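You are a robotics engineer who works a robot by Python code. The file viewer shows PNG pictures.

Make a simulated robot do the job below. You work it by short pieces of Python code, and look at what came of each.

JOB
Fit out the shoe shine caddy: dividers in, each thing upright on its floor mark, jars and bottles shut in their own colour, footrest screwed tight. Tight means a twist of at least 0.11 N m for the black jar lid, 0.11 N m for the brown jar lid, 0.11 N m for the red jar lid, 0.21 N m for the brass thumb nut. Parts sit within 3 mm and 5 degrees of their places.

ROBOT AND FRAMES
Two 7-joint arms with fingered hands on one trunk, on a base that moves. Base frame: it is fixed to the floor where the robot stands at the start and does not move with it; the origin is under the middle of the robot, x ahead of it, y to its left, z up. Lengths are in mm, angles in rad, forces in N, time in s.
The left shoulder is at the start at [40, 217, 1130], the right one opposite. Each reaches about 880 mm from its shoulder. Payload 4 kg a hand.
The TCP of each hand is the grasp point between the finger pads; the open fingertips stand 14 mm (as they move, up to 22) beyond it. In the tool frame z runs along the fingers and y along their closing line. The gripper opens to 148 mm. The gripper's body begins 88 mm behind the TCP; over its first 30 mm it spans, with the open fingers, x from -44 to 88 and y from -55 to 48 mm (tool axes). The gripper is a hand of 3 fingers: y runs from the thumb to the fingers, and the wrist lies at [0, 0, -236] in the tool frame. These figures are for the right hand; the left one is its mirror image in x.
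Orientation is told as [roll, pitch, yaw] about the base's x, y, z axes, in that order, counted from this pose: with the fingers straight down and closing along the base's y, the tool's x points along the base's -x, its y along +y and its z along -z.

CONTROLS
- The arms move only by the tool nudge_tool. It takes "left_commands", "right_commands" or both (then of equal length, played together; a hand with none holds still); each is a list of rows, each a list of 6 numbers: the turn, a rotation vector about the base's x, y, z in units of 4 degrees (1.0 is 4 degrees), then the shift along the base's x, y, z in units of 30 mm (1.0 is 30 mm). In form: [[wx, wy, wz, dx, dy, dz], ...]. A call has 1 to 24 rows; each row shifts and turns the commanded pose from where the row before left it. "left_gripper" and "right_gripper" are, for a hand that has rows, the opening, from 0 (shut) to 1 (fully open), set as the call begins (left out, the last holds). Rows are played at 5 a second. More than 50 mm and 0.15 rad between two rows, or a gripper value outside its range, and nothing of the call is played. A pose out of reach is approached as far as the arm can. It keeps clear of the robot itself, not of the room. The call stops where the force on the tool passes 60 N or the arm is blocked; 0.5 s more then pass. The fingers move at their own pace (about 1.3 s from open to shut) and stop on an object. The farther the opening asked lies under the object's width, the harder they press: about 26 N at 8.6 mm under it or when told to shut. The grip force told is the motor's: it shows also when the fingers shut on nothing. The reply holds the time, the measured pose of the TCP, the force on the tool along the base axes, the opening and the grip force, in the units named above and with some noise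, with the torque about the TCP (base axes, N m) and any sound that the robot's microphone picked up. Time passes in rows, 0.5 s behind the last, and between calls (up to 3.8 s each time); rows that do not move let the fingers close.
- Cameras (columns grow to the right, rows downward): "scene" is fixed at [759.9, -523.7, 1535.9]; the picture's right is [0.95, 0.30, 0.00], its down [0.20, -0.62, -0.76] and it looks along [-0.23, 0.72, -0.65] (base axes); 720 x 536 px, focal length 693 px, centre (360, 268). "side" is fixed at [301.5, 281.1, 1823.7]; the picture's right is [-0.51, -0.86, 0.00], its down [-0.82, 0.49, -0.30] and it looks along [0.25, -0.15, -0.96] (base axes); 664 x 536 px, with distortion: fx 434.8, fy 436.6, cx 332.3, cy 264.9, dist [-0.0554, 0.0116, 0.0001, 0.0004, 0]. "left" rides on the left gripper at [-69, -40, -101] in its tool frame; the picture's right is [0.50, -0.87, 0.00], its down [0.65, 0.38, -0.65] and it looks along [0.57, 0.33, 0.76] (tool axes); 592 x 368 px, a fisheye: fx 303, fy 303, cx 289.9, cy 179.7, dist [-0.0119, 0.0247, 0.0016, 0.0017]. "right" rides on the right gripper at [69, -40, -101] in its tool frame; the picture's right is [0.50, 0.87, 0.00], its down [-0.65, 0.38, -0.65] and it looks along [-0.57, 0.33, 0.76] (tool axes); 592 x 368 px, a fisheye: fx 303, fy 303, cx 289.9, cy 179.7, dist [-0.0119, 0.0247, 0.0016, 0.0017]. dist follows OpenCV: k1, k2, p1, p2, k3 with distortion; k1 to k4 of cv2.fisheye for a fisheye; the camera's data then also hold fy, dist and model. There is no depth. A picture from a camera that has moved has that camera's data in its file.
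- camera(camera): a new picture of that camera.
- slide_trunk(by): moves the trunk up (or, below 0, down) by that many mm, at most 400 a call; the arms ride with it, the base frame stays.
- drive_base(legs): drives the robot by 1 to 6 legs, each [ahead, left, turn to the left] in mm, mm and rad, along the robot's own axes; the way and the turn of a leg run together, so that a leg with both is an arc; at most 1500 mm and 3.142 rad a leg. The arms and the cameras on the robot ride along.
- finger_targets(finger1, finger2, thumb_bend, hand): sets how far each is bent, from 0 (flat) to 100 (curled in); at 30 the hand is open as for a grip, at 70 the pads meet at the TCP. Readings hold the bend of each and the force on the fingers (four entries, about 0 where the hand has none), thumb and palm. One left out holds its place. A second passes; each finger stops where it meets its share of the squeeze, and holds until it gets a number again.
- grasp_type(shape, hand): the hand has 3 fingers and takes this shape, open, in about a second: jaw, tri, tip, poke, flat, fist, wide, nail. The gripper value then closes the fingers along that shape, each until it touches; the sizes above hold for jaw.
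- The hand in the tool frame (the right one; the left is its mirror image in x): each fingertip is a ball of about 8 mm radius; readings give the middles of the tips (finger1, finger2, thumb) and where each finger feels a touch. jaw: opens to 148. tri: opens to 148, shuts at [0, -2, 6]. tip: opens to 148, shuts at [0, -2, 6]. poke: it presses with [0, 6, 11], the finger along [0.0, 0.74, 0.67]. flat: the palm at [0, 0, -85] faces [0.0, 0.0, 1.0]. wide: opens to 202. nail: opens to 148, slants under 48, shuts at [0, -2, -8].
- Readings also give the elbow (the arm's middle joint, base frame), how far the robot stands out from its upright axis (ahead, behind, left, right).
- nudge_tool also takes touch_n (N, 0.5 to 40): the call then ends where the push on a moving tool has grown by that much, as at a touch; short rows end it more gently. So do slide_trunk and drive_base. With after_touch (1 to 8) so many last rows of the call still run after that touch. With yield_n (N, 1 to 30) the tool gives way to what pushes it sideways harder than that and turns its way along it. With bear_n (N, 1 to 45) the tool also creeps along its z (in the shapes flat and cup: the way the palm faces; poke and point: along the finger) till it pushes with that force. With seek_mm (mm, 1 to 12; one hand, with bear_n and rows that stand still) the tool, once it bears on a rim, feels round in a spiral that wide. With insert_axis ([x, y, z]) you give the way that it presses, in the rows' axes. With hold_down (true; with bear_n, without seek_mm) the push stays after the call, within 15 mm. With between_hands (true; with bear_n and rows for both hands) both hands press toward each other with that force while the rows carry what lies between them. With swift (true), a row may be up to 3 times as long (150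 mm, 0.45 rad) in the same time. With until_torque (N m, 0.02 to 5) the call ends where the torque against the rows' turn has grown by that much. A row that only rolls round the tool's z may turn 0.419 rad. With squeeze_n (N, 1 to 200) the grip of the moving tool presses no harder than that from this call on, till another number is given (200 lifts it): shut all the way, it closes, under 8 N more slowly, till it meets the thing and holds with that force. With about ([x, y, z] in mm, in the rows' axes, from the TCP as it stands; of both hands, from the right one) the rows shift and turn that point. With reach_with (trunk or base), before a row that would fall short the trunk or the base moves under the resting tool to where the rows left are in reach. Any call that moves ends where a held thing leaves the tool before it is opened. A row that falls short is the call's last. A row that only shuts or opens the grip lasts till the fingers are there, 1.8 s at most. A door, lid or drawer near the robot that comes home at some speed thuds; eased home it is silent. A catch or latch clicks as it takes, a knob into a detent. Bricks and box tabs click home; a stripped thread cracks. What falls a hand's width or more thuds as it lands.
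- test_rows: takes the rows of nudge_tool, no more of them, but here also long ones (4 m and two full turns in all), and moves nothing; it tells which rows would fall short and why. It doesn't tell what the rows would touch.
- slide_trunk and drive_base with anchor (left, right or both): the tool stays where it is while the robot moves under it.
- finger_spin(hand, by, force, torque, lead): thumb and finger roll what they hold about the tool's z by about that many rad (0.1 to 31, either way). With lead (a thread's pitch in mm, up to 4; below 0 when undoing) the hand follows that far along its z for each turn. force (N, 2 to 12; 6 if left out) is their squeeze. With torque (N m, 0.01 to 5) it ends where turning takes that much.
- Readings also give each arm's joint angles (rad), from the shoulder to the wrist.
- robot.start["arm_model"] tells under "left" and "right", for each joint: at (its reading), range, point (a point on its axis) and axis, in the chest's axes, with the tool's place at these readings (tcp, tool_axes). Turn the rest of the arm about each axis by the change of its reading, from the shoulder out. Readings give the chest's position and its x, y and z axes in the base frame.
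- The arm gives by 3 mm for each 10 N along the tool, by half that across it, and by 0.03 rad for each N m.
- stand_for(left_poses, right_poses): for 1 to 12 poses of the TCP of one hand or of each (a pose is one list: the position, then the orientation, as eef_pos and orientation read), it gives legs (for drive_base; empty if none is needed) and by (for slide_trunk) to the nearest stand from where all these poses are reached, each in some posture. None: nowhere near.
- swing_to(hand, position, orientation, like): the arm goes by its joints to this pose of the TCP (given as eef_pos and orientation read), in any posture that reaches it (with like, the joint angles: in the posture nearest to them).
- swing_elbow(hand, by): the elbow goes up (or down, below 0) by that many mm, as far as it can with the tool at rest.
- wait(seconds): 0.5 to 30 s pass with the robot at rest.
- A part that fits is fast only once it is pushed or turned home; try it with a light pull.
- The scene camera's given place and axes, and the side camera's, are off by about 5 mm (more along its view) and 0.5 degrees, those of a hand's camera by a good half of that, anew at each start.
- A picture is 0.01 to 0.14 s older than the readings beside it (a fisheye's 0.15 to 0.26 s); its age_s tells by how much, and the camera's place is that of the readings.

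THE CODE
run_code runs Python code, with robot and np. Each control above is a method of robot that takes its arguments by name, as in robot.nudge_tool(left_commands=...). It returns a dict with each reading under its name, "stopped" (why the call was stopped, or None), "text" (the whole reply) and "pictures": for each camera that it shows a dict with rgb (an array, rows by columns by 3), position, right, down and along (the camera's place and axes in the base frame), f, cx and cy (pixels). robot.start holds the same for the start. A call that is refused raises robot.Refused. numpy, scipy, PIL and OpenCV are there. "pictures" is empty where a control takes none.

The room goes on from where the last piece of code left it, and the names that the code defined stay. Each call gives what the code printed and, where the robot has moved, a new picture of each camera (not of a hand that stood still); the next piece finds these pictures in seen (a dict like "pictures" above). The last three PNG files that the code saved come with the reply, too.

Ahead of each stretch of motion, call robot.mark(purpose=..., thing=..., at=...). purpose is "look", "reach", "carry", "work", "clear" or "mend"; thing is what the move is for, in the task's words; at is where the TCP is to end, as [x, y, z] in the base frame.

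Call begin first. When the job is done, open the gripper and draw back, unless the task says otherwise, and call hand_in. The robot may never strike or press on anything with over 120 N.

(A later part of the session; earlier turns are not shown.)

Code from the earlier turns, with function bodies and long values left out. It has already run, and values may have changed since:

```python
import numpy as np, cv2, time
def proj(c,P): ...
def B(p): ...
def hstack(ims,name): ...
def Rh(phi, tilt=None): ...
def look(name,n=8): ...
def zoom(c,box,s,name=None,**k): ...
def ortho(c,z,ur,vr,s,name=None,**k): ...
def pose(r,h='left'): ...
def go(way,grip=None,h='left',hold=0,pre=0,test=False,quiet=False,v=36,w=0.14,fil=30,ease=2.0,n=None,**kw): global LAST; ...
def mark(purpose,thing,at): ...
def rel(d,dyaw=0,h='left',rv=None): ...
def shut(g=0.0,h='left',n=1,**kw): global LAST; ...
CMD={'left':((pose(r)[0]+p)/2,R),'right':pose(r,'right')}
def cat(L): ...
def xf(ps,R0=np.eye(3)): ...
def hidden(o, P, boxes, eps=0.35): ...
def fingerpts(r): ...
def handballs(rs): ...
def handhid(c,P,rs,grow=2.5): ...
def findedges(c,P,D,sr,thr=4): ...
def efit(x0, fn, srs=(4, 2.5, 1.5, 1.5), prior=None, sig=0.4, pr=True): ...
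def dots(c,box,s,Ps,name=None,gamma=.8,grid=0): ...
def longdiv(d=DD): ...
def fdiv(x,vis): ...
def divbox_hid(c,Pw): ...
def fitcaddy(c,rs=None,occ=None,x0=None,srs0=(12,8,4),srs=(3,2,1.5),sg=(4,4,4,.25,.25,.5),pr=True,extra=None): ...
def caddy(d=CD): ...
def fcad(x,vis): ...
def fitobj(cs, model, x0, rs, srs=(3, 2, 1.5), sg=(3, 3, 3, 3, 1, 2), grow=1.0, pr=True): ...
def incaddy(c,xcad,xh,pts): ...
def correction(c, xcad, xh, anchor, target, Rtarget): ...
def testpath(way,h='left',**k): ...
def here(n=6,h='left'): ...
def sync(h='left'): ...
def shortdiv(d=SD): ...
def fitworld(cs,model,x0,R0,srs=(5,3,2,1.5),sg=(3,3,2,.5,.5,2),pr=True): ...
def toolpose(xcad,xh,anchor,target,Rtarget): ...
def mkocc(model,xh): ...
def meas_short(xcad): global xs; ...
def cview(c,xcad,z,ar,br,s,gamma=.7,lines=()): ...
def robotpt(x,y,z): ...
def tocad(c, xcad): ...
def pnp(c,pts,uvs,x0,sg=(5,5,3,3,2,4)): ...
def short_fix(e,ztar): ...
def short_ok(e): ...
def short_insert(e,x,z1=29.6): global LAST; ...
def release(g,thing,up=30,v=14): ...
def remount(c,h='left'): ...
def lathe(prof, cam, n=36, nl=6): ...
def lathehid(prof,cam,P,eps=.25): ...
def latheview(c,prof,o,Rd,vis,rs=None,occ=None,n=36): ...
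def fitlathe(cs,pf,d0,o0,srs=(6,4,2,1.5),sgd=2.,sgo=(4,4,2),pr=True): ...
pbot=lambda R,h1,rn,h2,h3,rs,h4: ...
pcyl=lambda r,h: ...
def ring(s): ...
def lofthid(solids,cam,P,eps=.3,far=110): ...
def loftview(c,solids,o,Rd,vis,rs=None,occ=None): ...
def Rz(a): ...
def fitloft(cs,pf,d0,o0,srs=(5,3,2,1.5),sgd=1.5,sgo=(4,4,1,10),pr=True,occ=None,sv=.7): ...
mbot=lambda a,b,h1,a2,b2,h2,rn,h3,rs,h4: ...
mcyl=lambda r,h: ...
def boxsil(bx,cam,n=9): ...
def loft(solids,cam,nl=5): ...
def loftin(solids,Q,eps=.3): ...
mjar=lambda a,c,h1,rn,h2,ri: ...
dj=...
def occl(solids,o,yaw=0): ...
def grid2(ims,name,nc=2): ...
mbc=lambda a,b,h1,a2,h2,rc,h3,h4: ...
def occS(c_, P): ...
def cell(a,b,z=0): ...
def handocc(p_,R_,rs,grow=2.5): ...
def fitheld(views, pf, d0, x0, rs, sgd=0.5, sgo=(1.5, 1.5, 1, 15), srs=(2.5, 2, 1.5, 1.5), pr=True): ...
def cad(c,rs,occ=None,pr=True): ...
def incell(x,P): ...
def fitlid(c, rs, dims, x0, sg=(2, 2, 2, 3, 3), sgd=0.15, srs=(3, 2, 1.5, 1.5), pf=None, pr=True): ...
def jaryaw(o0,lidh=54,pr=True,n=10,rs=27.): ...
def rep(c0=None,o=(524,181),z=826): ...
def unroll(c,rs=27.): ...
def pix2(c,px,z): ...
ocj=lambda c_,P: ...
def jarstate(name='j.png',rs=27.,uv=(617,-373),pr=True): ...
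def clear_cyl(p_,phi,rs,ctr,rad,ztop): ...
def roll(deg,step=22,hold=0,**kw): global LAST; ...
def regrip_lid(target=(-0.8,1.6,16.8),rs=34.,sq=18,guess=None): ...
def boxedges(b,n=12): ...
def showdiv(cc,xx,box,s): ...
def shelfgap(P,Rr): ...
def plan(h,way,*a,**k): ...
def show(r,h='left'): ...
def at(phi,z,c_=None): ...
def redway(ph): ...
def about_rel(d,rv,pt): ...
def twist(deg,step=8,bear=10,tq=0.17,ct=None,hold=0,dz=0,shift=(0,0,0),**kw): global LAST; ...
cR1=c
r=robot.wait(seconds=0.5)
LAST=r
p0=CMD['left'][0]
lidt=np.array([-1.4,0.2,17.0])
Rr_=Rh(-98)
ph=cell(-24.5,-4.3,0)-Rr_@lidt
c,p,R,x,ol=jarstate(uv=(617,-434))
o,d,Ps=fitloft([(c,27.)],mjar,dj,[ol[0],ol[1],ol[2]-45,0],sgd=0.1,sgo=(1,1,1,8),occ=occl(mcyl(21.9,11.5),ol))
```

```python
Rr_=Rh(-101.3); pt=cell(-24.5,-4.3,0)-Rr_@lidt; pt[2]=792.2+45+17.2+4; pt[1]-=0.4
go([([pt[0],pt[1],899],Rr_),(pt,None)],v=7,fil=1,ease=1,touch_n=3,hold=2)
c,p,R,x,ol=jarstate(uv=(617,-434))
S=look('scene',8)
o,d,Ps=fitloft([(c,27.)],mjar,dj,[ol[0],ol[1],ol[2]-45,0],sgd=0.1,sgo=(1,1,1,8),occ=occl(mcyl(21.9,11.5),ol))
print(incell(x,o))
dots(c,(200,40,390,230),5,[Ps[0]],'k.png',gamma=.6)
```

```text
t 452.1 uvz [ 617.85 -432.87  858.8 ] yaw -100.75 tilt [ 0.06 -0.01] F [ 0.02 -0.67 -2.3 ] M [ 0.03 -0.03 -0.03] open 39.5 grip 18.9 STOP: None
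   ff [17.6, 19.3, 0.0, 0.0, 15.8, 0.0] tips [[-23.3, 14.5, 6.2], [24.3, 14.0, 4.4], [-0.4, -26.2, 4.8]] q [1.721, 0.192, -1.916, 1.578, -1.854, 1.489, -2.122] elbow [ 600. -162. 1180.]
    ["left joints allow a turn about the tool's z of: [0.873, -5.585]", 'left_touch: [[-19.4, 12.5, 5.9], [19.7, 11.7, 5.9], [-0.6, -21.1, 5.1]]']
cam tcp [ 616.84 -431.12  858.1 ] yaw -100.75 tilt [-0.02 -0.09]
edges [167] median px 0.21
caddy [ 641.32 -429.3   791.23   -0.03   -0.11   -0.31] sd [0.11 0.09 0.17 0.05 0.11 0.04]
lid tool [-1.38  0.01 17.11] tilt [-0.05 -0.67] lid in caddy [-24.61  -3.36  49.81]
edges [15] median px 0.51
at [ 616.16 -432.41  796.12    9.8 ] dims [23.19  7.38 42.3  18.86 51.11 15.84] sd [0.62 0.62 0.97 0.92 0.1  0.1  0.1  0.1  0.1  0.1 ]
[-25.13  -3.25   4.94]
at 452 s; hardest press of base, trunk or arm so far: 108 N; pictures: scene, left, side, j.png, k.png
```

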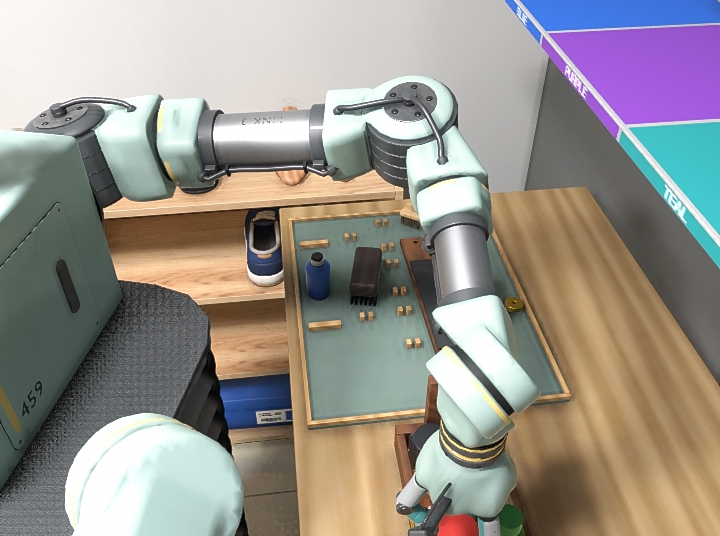

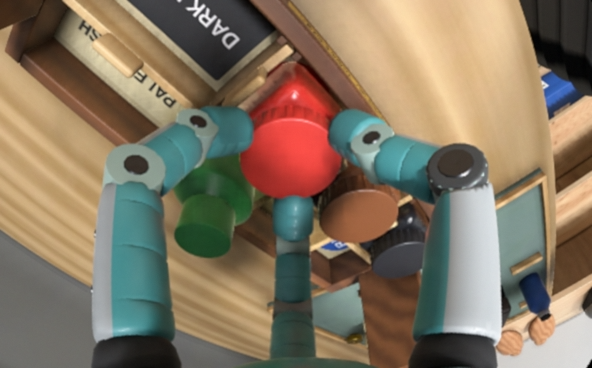

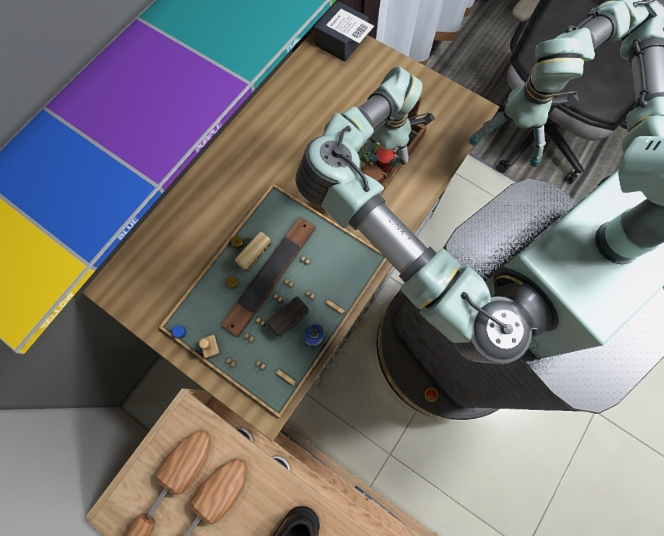

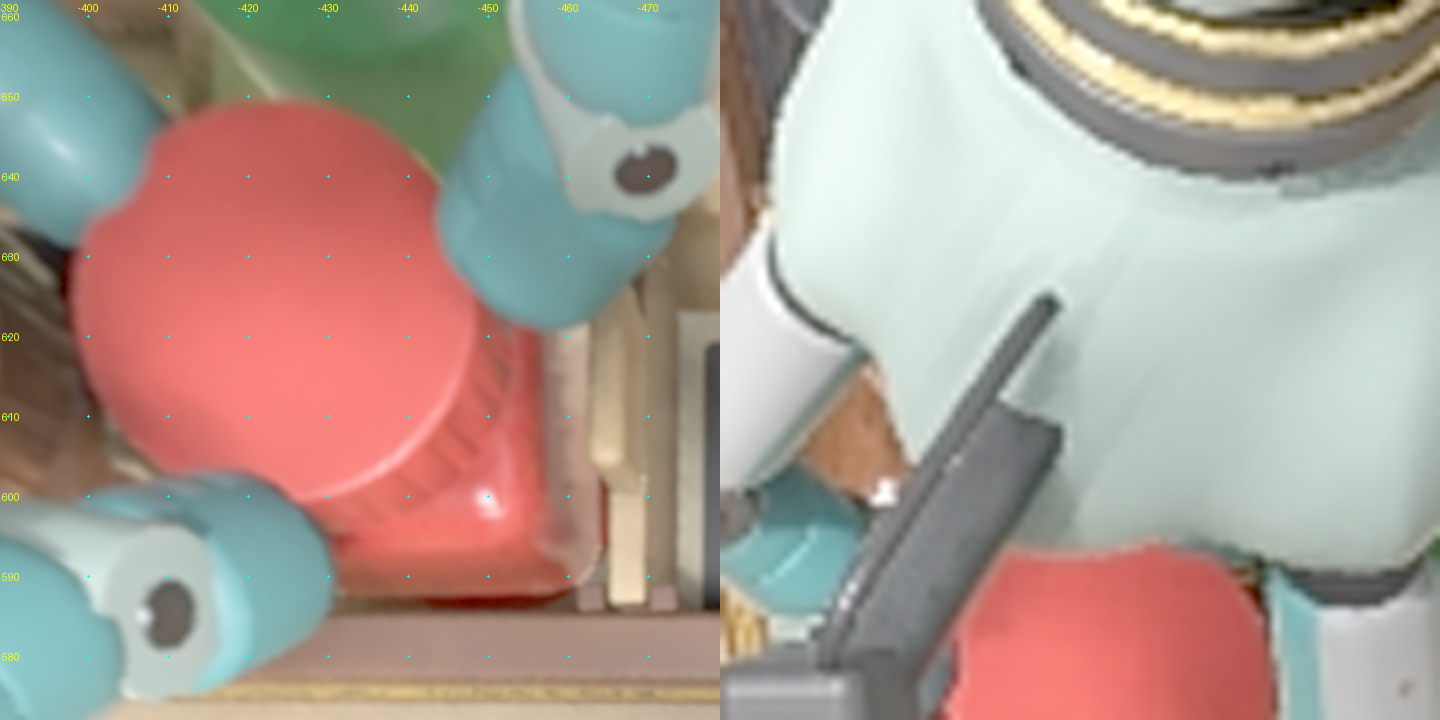

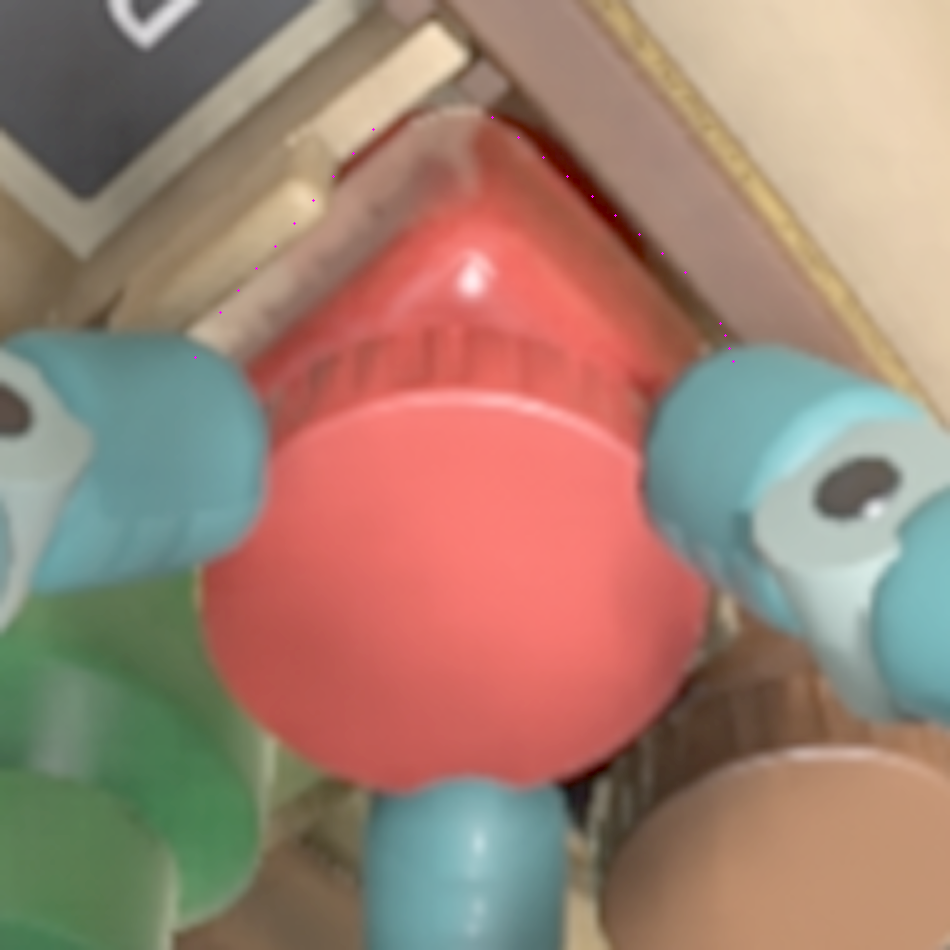

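```python
go([rel([0,-0.7,-1.5]),rel([0,-0.7,-6.5])],v=1.5,fil=0,ease=0,touch_n=2)
c,p,R,x,ol=jarstate(uv=(617,-434))
```

```text
t 453.9 uvz [ 615.78 -434.    853.9 ] yaw -100.75 tilt [ 0.06 -0.01] F [-0.77  0.25 -1.1 ] M [ 0.04 -0.02 -0.02] open 39.1 grip 19.0 STOP: stopped in row 5 (left hand): the force on the tool changed by as much as was asked; the commanded pose now lies on the row's line, as far along as the tool got
   ff [17.8, 19.7, 0.0, 0.0, 16.1, 0.2] tips [[-23.3, 14.5, 6.2], [23.7, 13.0, 6.4], [0.5, -25.0, 4.5]] q [1.712, 0.187, -1.92, 1.571, -1.857, 1.484, -2.121] elbow [ 601. -166. 1177.]
    ["left joints allow a turn about the tool's z of: [0.873, -5.585]", 'left_touch: [[-19.2, 12.0, 6.0], [19.8, 11.9, 6.1], [-0.1, -21.2, 6.6]]']
cam tcp [ 617.72 -433.29  854.79] yaw -100.82 tilt [0.09 0.01]
edges [161] median px 0.24
caddy [ 642.34 -430.24  792.13    0.03   -0.19   -0.34] sd [0.12 0.09 0.2  0.05 0.12 0.04]
lid tool [-1.45  0.18 17.02] tilt [ 0.41 -0.83] lid in caddy [-24.52  -4.62  45.72]
at 454 s; hardest press of base, trunk or arm so far: 108 N; pictures: scene, left, side, j.png
```

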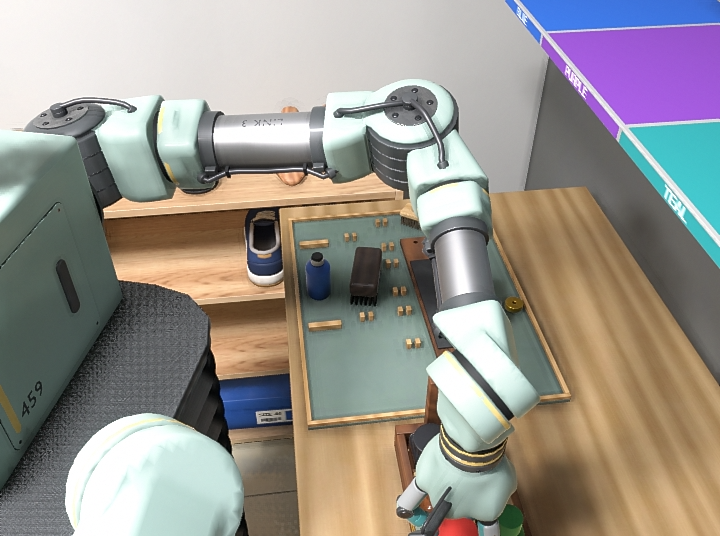

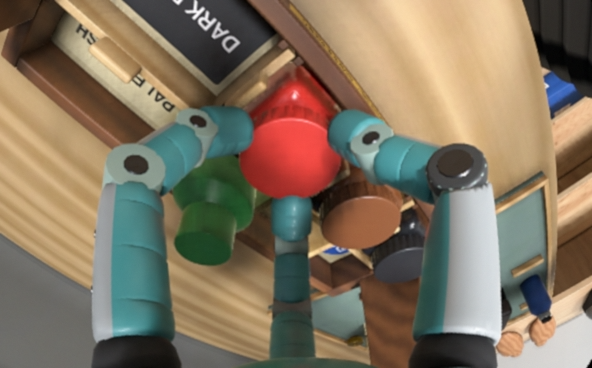

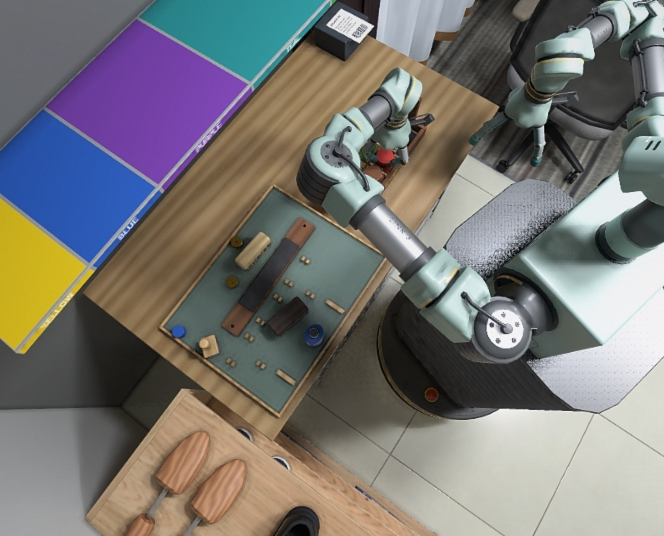

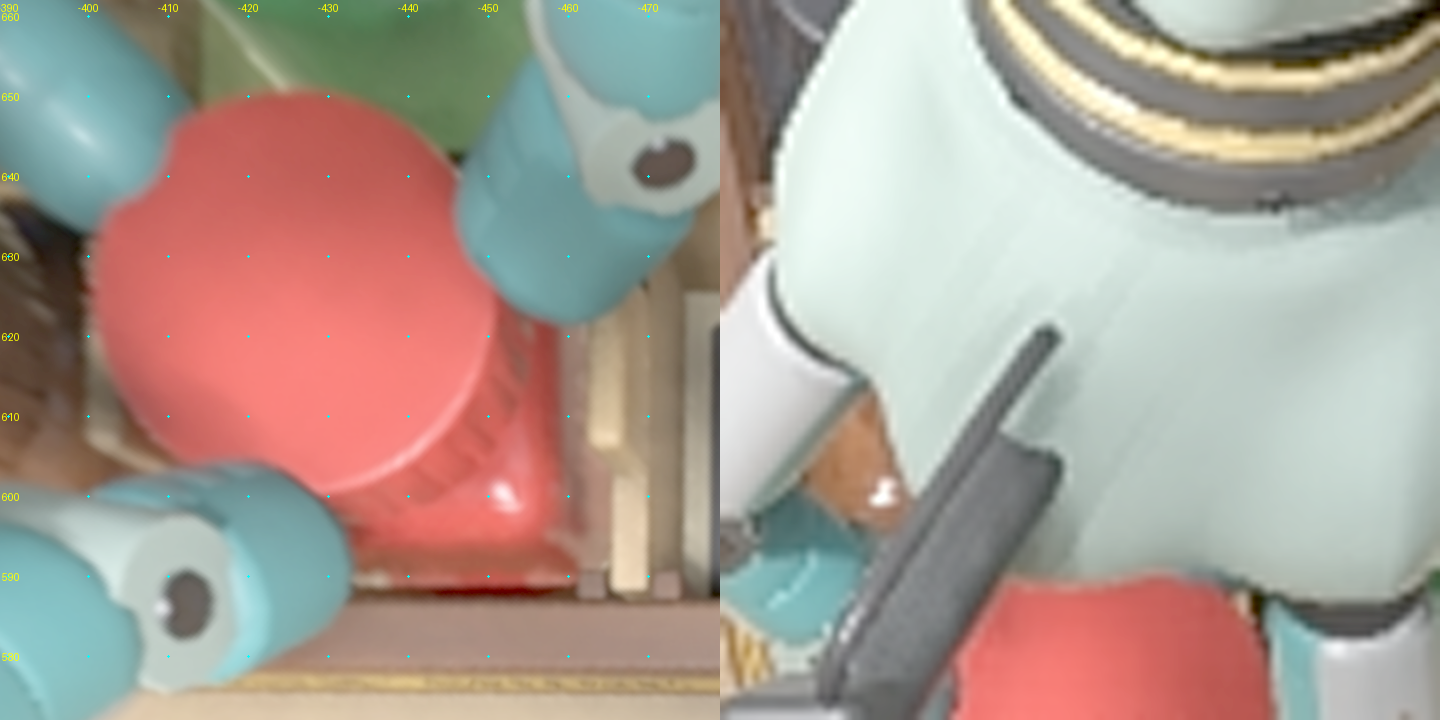

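```python
S=look('scene',8); D=look('side',8)
oc,dc,Ps=fitloft([(cR1,34.),(D,None)],mcyl,[13.6,19.7],[782,208,784.2,0],sgd=0.2,sgo=(5,5,0.7,1))
u,v=proj(cR1,B(np.array([[782,208,795.]])))[0].astype(int)
u2,v2=proj(D,B(np.array([[782,208,795.]])))[0].astype(int)
hstack([dots(cR1,(u-50,v-60,u+50,v+50),7,[Ps[0]],gamma=.6),dots(D,(u2-25,v2-25,u2+25,v2+25),14,[Ps[1]],gamma=.7)],'j.png')
hstack([ortho(cR1,791,(740,840),(160,250),7,gamma=.6),ortho(D,791,(740,840),(160,250),7,gamma=.6)],'k.png')
```

```text
edges [81, 84] median px 0.22
at [782.53 207.93 783.84  -0.06] dims [13.81 19.09] sd [0.54 0.55 0.57 1.   0.07 0.17]
at 454 s; hardest press of base, trunk or arm so far: 108 N; pictures: j.png, k.png
```

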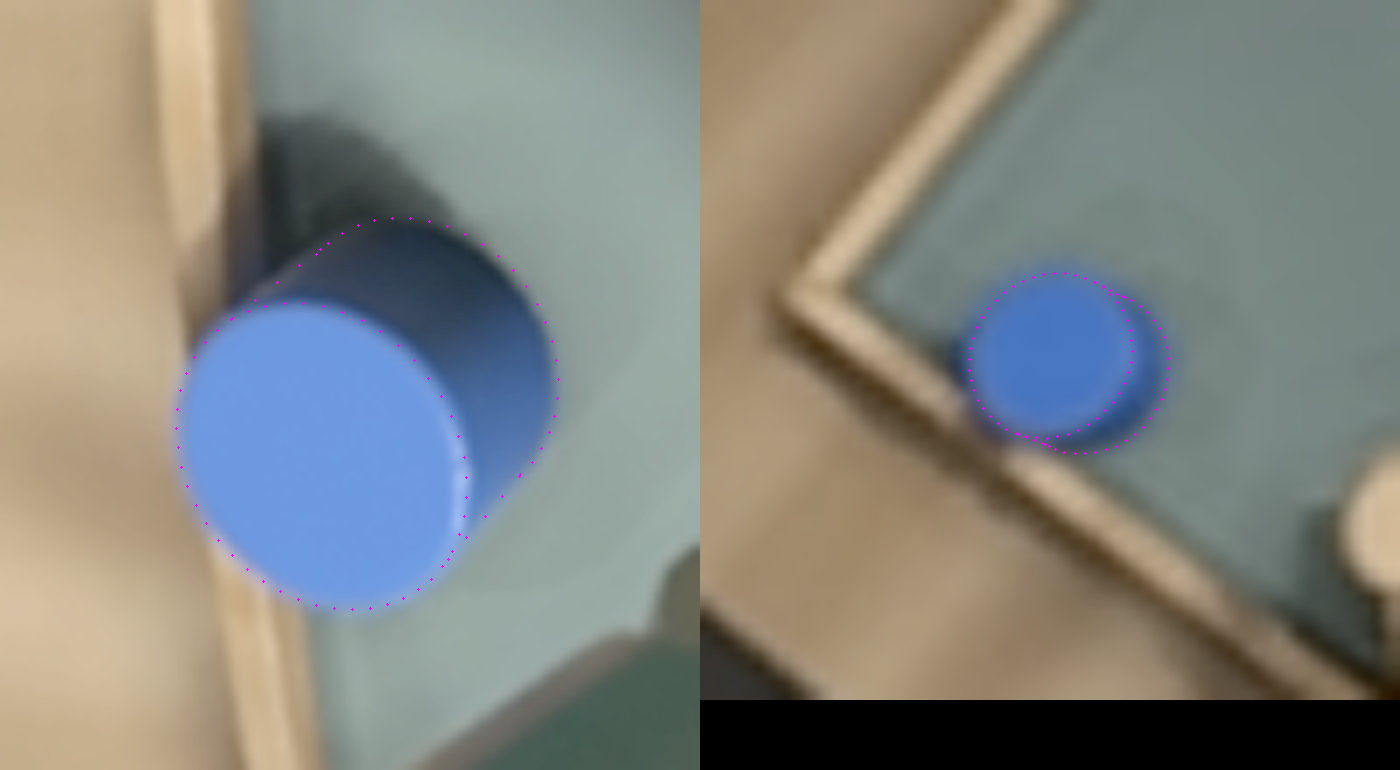

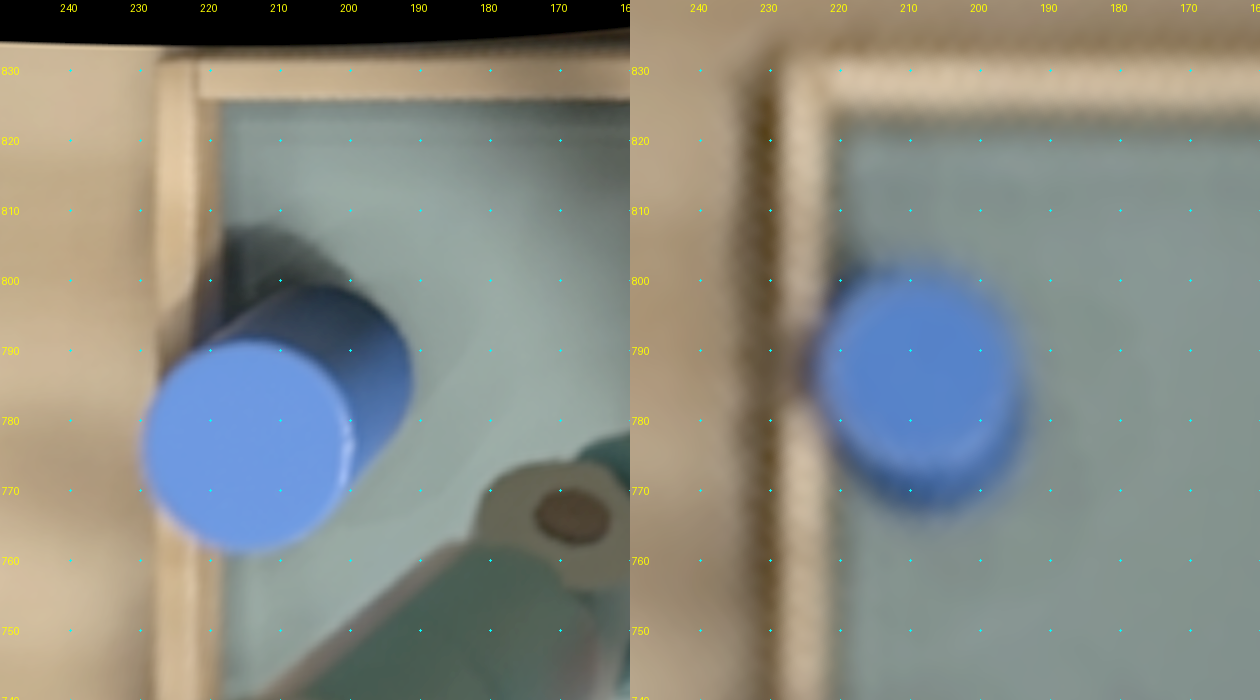

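```python
OBS={'dknob':('c',(697,193),11,859),'dblock':('c',(697,193),26,820),'pale':('b',(748,-48),(17,47),0,827),'dark':('b',(587,33),(22,47),-14,827),
 'postL':('b',cell(0,152.4)[:2],(25.5,6.6),-.33,911),'postR':('b',cell(0,-152.4)[:2],(25.5,6.6),-.33,911),'studL':('c',(642,-277.5),3.5,936),'studR':('c',(640,-582),3.5,936),
 'green':('c',cell(30.6,-4.3)[:2],13.7,871.5),'greenb':('b',cell(30.6,-4.3)[:2],(19,24),0,850),'black':('c',cell(-24.5,117.7)[:2],22.5,850),'brown':('c',cell(-24.5,56.7)[:2],22.5,850),'red':('c',cell(-24.5,-4.3)[:2],22.5,850),
 'bluebot':('c',(511.4,36.4),24,857)}
def dobs(W,o):
    if o[0]=='c': dr=np.maximum(np.linalg.norm(W[:,:2]-np.array(o[1]),axis=1)-o[2],0); zt=o[3]
    else:
        q=(W[:,:2]-np.array(o[1]))@Rz(o[3])[:2,:2]; dr=np.linalg.norm(np.maximum(np.abs(q)-np.array(o[2]),0),axis=1); zt=o[4]
    return np.hypot(dr,np.maximum(W[:,2]-zt,0))
def clearance(way,rs,load=None,skip=(),lim=25,**k):
    k=dict(k); k.update(v=6,w=0.03); rows,(Pp,Rr)=plan('left',way,**k); Bl=handballs(rs)
    Bl=np.r_[Bl,[[0,0,-120,48],[-69,-40,-101,24],[-45,-26,-115,18]]]
    if load is not None: Bl=np.r_[Bl,load]
    W=(Pp[:,None,:]+np.einsum('nij,kj->nki',Rr,Bl[:,:3])); out={}
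    for n_,o in OBS.items():
        if n_ in skip: continue
        d_=dobs(W.reshape(-1,3),o).reshape(W.shape[:2])-Bl[:,3]; i=d_.min(1).argmin()
        if d_.min()<lim: out[n_]=(round(float(d_.min()),1),Pp[i].round().tolist())
    print('shelf %.0f'%shelfgap(Pp,Rr).min(),out)
p0=CMD['left'][0]
way=[([p0[0],p0[1],895],None),([620,-350,965],Rh(-80)),([640,-230,965],Rh(-55)),([715,-20,905],Rh(-15)),([778,110,858],Rh(0)),([782.5,200,842],None),([782.5,208,826],None)]
clearance(way,32,fil=15); print(len(plan('left',way,fil=15,v=42)[0])); testpath(way)
```

```text
shelf 84 {'dknob': (21.6, [781.0, 169.0, 848.0]), 'studL': (13.4, [627.0, -307.0, 965.0]), 'green': (20.3, [616.0, -434.0, 860.0]), 'greenb': (5.0, [616.0, -434.0, 854.0]), 'brown': (8.4, [616.0, -434.0, 854.0]), 'red': (-0.5, [616.0, -434.0, 856.0])}
21
7 every row is in reach
at 454 s; hardest press of base, trunk or arm so far: 108 N; pictures: scene, side
```

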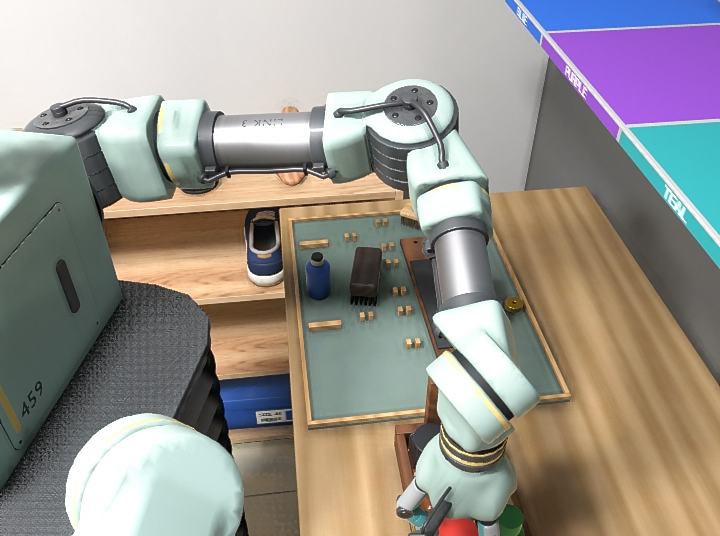

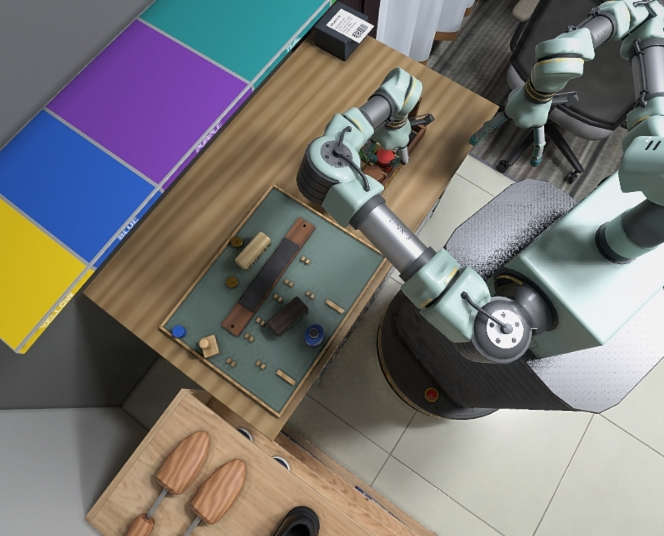

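```python
mark('clear','red jar',[p0[0],p0[1],895])
go([rel([0,0,2.5])],grip=0.335,n=1,pre=1,ease=0,quiet=True)
mark('reach','blue cap',[782.5,208,807])
go(way,fil=15,v=42,hold=3)
c,p,R=here(8)
xl,Pl=fitlid(c,33.,[13.7,19.4],np.array([782.5,208,784.2])-p,sg=(3,3,1,.05,.05),sgd=0.1); oc=p+xl[:3]; print(oc,'tool',R.T@xl[:3])
dots(c,(200,20,390,210),5,[Pl],'j.png',gamma=.6)
```

```text
t 461.3 uvz [784.16 206.77 826.5 ] yaw -0.36 tilt [0. 0.] F [ 0.15 -0.62  0.3 ] M [ 0.02  0.04 -0.01] open 50.9 grip 0.1 STOP: None
   ff [0.0, 0.1, 0.0, 0.0, 0.0, 0.0] tips [[-28.1, 16.1, 6.1], [28.2, 15.4, 5.9], [0.2, -31.9, 4.6]] q [1.611, 1.122, -2.011, 0.771, -1.716, 1.55, -2.126] elbow [ 513.  152. 1132.]
    ["left joints allow a turn about the tool's z of: [0.873, -5.061]"]
cam tcp [783.58 208.07 826.15] yaw -0.41 tilt [ 0.1  -0.05]
edges [81] median px 0.18
lid off [ -0.38  -0.18 -43.18] tilt rv [0.02 0.01] dims [13.75 19.28] sd [0.38 0.22 0.65 0.05 0.05]
[783.2  207.9  782.96] tool [ 0.46 -0.14 43.18]
at 461 s; hardest press of base, trunk or arm so far: 108 N; pictures: scene, left, side, j.png
```

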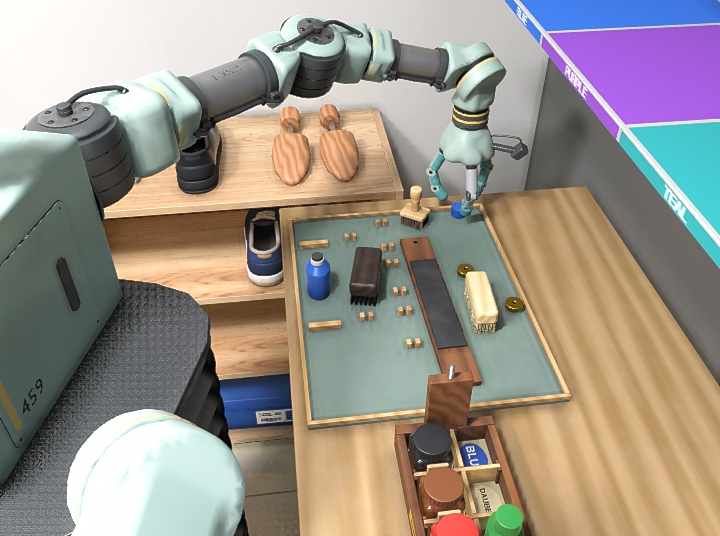

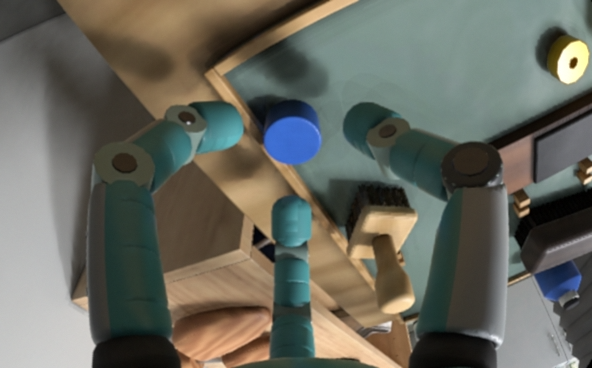

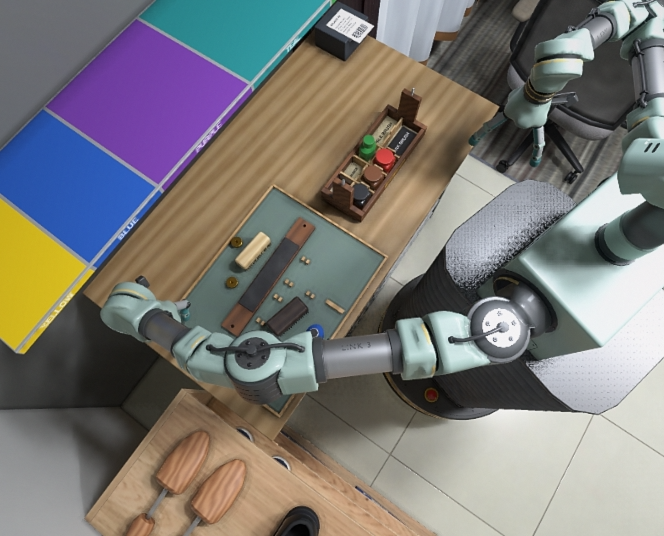

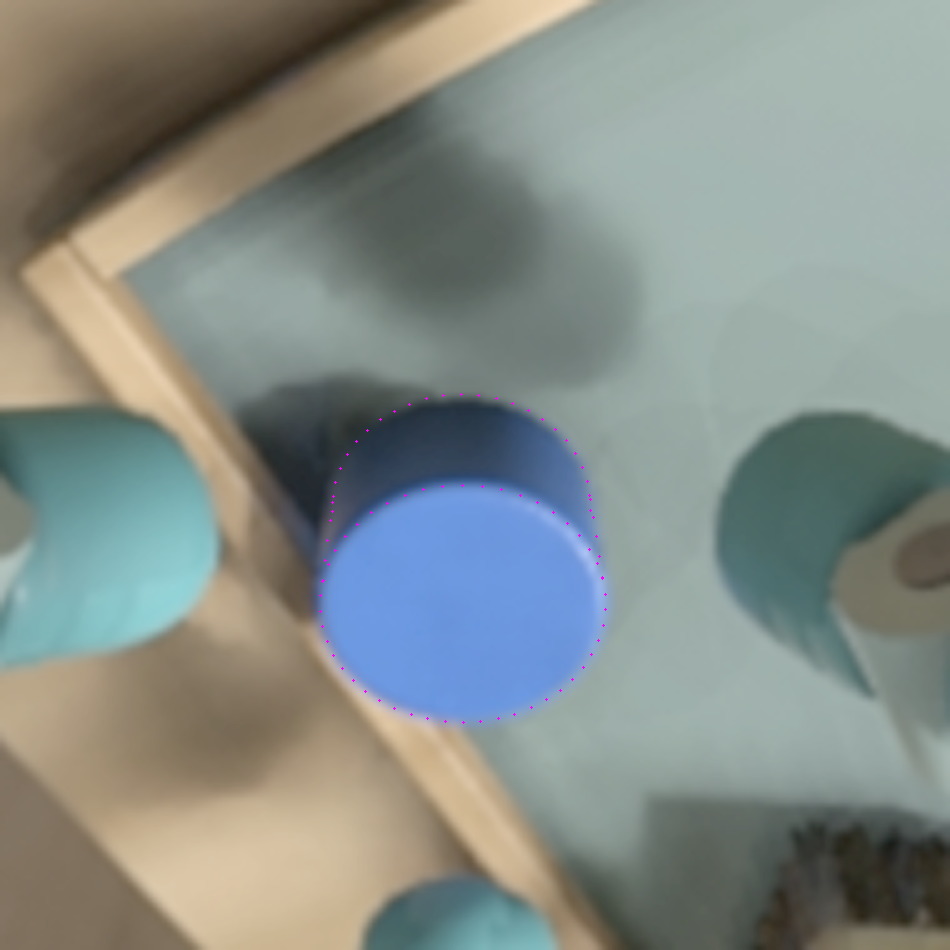

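```python
cB1=c
CMD['left']=((p+pose(LAST)[0])/2,R)
pg=np.array([p[0]-1.2,p[1]-1.2,806.8])
go([([pg[0],pg[1],818],Rh(0)),(pg,None)],grip=0.26,v=5,fil=1,ease=1,touch_n=2,hold=2)
c,p,R=here(8)
xl,Pl=fitlid(c,27.,[13.7,19.4],np.array([783,208,784.2])-p,sg=(3,3,1,.05,.05),sgd=0.1); oc=p+xl[:3]; print(oc,'tool',R.T@xl[:3])
dots(c,(200,50,390,240),5,[Pl],'j.png',gamma=.6)
```

```text
t 463.2 uvz [782.45 207.13 808.4 ] yaw 0.04 tilt [-0.06 -0.11] F [-0.66 -0.47  1.3 ] M [-0.    0.04  0.  ] open 38.1 grip 0.1 STOP: stopped in row 7 (left hand): the force on the tool changed by as much as was asked; the commanded pose now lies on the row's line, as far along as the tool got
   ff [0.0, 0.6, 0.0, 0.1, 0.1, 0.0] tips [[-24.4, 12.5, 5.8], [23.1, 13.3, 6.2], [-0.2, -27.7, 6.8]] q [1.555, 1.114, -1.993, 0.752, -1.686, 1.51, -2.115] elbow [ 513.  151. 1120.]
    ["left joints allow a turn about the tool's z of: [0.873, -5.061]", 'left_touch: [-, [19.8, 15.7, 15.6], -]']
cam tcp [780.09 208.   808.86] yaw 0.19 tilt [-0.04 -0.12]
edges [78] median px 0.17
lid off [  0.92   0.12 -25.04] tilt rv [0.02 0.01] dims [13.78 19.31] sd [0.4  0.22 0.59 0.05 0.05]
[781.01 208.12 783.82] tool [-0.93  0.17 25.04]
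at 463 s; hardest press of base, trunk or arm so far: 108 N; pictures: scene, left, side, j.png
```

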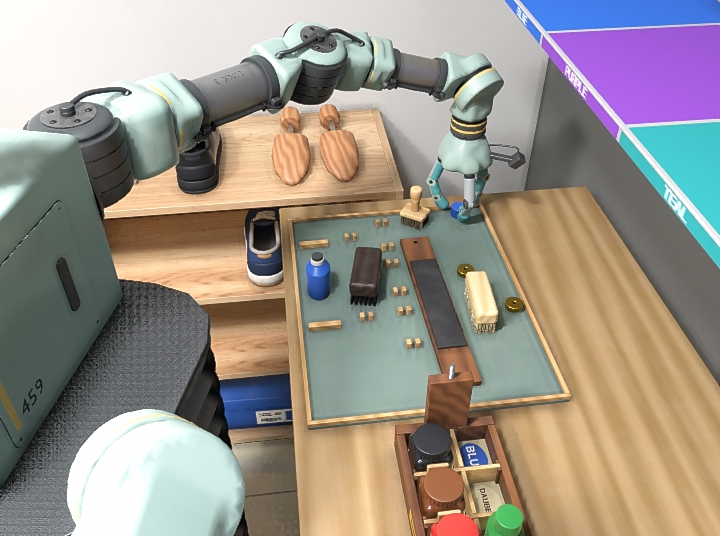

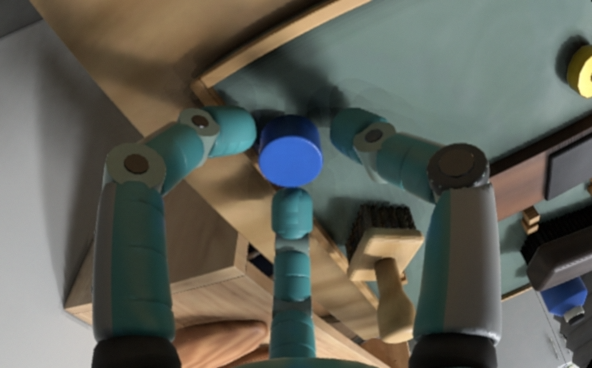

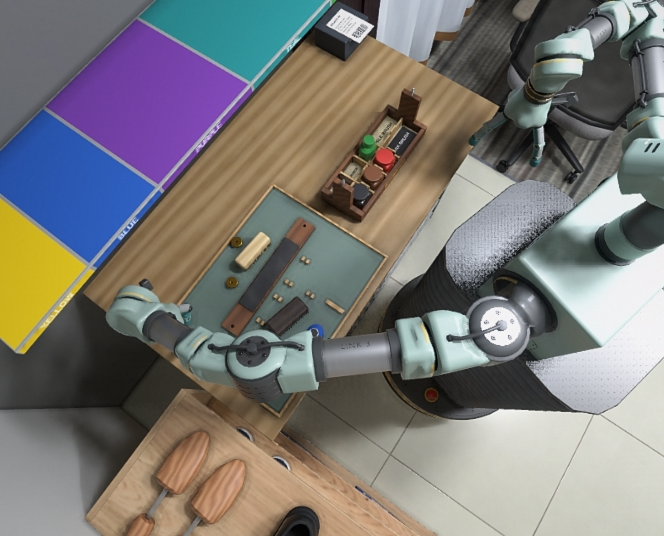

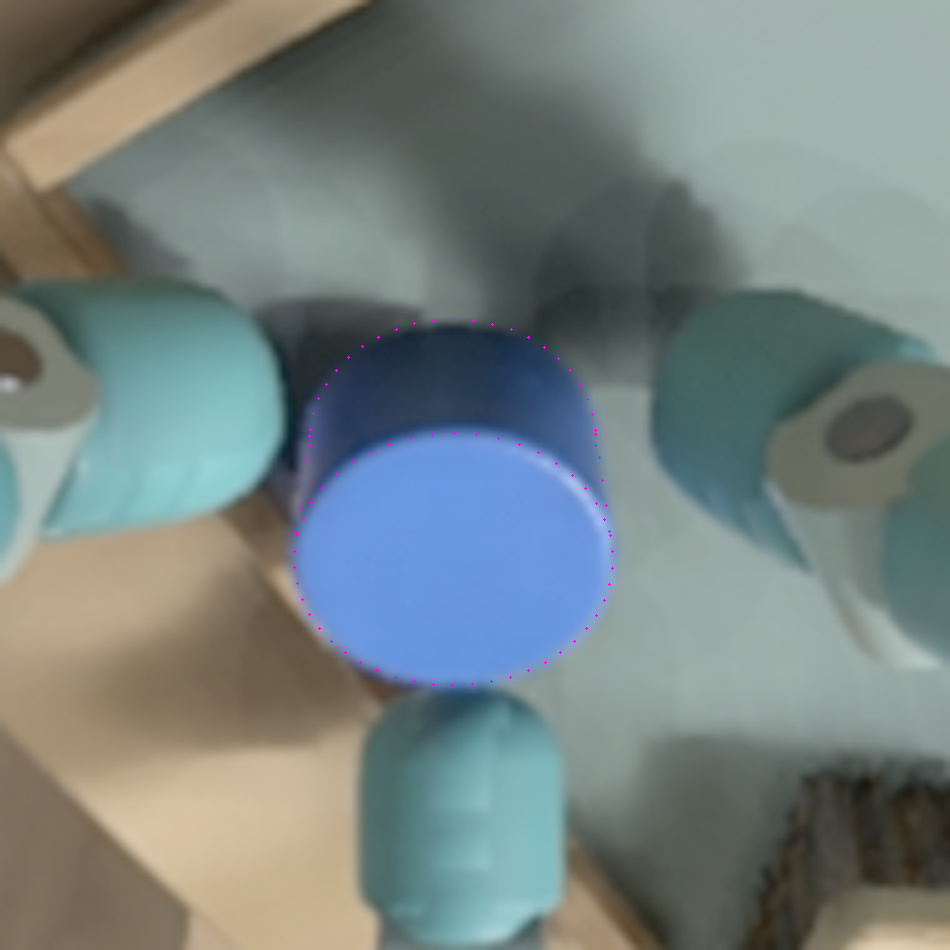

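```python
CMD['left']=((p+pose(LAST)[0])/2,Rh(0))
go([rel([0,-1,0.3]),rel([0,-4.5,-0.3]),rel([0,-5,-2.6])],grip=0.205,v=2,fil=0,ease=0,touch_n=3)
shut(0,n=4,squeeze_n=200)
c,p,R=here(8)
xl,Pl=fitlid(c,19.,[13.7,19.4],R@np.array([-1,0.5,21.5]),sg=(2,2,2,2,2),sgd=0.05); oc=p+xl[:3]; print(oc,'tool',R.T@xl[:3])
dots(c,(200,50,390,240),5,[Pl],'j.png',gamma=.6)
```

```text
t 464.6 uvz [781.36 202.67 806.3 ] yaw 0.04 tilt [ 0.06 -0.11] F [1.01 0.74 3.3 ] M [ 0.05 -0.01 -0.01] open 32.2 grip 5.3 STOP: None
   ff [2.7, 1.6, 0.1, 0.0, 1.8, 0.1] tips [[-17.8, 10.5, 3.5], [17.7, 9.3, 5.4], [-0.4, -21.8, 4.4]] q [1.555, 1.119, -1.99, 0.778, -1.691, 1.499, -2.089] elbow [ 513.  149. 1119.]
    ["left joints allow a turn about the tool's z of: [0.873, -5.061]", 'left_touch: [[-13.4, 5.4, 5.2], [11.3, 6.9, 5.0], [-1.1, -14.0, 4.3]]']
t 465.7 uvz [781.11 201.9  804.5 ] yaw 0.04 tilt [ 0.06 -0.11] F [-0.46  0.43  0.4 ] M [ 0.03 -0.    0.  ] open 30.8 grip 26.1 STOP: None
   ff [21.7, 19.1, 0.0, 0.0, 20.7, 0.0] tips [[-16.6, 8.7, 4.0], [15.5, 7.6, 2.5], [0.4, -18.8, 3.6]] q [1.555, 1.119, -1.99, 0.782, -1.691, 1.497, -2.087] elbow [ 513.  149. 1119.]
    ["left joints allow a turn about the tool's z of: [0.873, -5.061]", 'left_touch: [[-13.2, 7.3, 4.4], [11.2, 6.1, 3.4], [-0.3, -13.9, 3.6]]']
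cam tcp [780.32 202.71 805.96] yaw 0.08 tilt [ 0.02 -0.17]
edges [29] median px 0.24
lid off [  2.8   -0.8  -20.55] tilt rv [2.56 1.13] dims [13.71 19.4 ] sd [0.64 0.44 0.85 1.05 0.69]
[783.12 201.91 785.41] tool [-2.79 -0.74 20.55]
at 466 s; hardest press of base, trunk or arm so far: 108 N; pictures: scene, left, side, j.png
```

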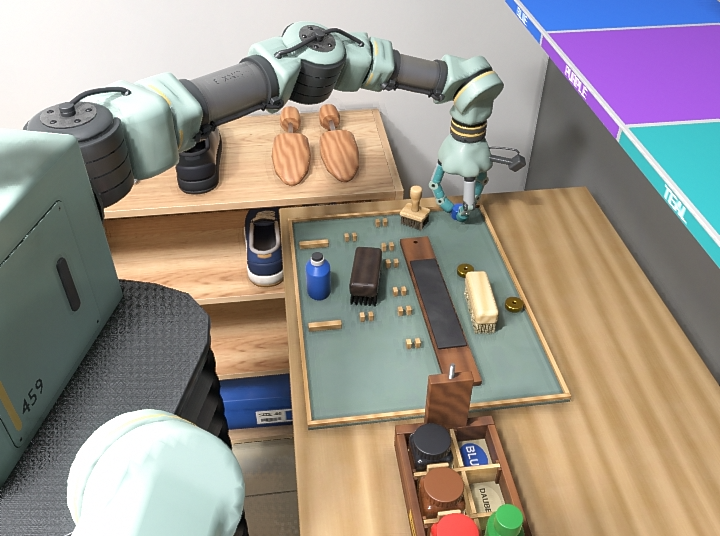

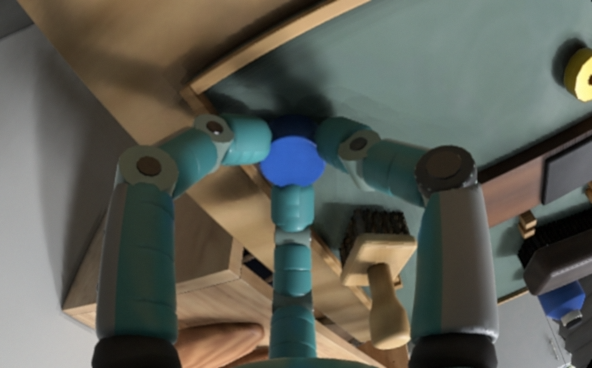

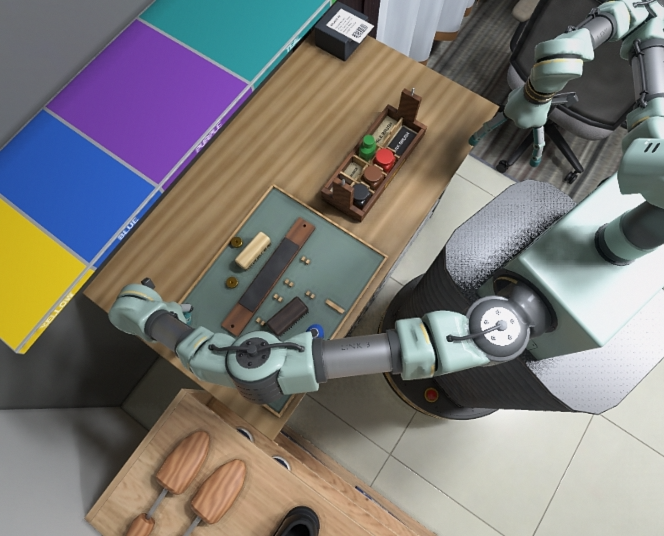

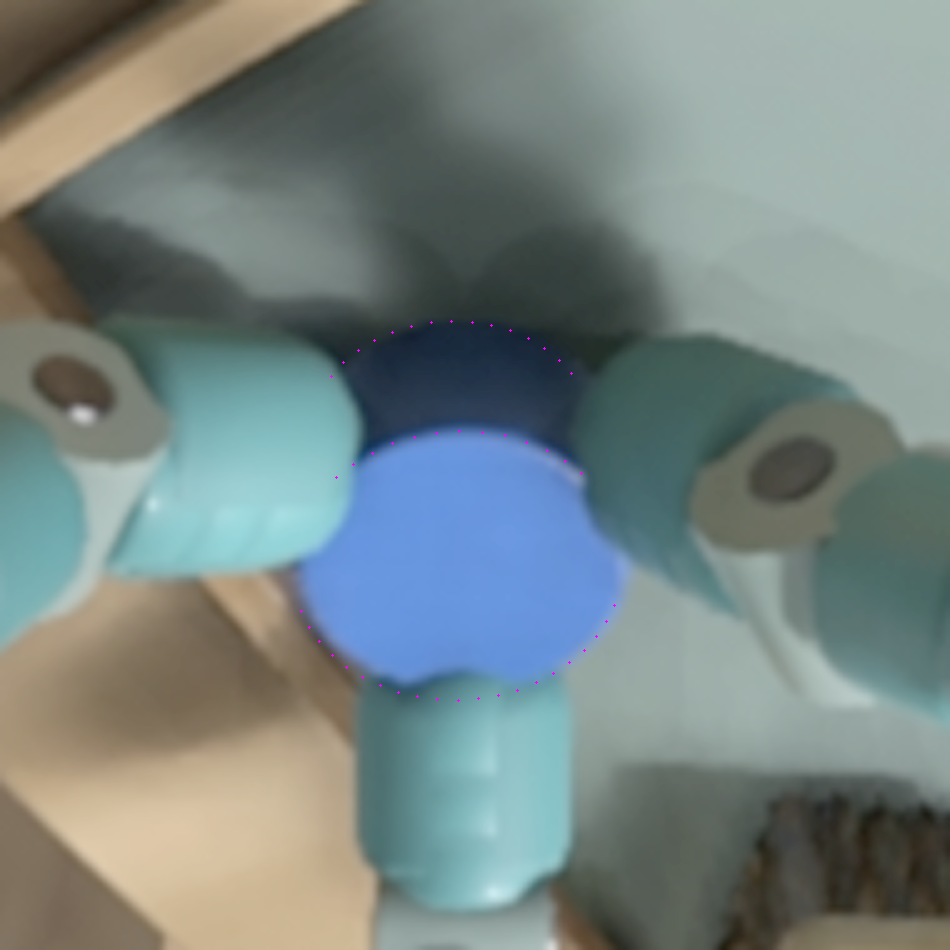

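```python
CMD['left']=((p+pose(LAST)[0])/2,R); p0=CMD['left'][0]
cB2=c
way=[([p0[0],p0[1]-2,835],None),([778,130,860],Rh(0)),([705,70,892],Rh(10)),([520,37,897],Rh(30)),([510.6,35.8,888],Rh(30))]
clearance(way,19,load=np.array([[0,0,12,15.]]),fil=15); testpath(way)
mark('carry','blue cap',[511,36,864])
go(way,fil=15,hold=5)
c,p,R=here(8); S=look('scene',8); D=look('side',8)
u,v=proj(S,B(np.array([[511,36,850.]])))[0].astype(int)
hstack([zoom(c,(200,20,390,210),4,gamma=.6,grid=0),zoom(S,(u-45,v-50,u+45,v+45),8,gamma=.7,grid=0)],'j.png')
```

```text
shelf 87 {'dknob': (24.3, [780.0, 175.0, 844.0]), 'dblock': (21.1, [781.0, 202.0, 805.0]), 'bluebot': (4.0, [511.0, 36.0, 888.0])}
4 every row is in reach
t 470.1 uvz [509.98  35.5  890.1 ] yaw 29.83 tilt [-0.26 -0.01] F [ 0.05 -0.36 -0.5 ] M [-0.01  0.02  0.01] open 30.7 grip 25.8 STOP: None
   ff [22.1, 18.7, 0.1, 0.1, 22.7, 0.1] tips [[-16.6, 8.7, 4.0], [15.6, 9.1, 3.3], [0.4, -18.8, 3.6]] q [1.972, 1.702, -1.957, 2.416, -2.246, 1.977, -0.677] elbow [ 337.  259. 1116.]
    ["left joints allow a turn about the tool's z of: [2.269, -3.84]", 'left_touch: [[-12.7, 6.6, 3.4], [11.5, 6.2, 3.4], [0.1, -14.5, 2.8]]']
cam tcp [510.68  36.72 889.96] yaw 29.76 tilt [-0.19 -0.08]
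at 470 s; hardest press of base, trunk or arm so far: 108 N; pictures: scene, left, side, j.png
```

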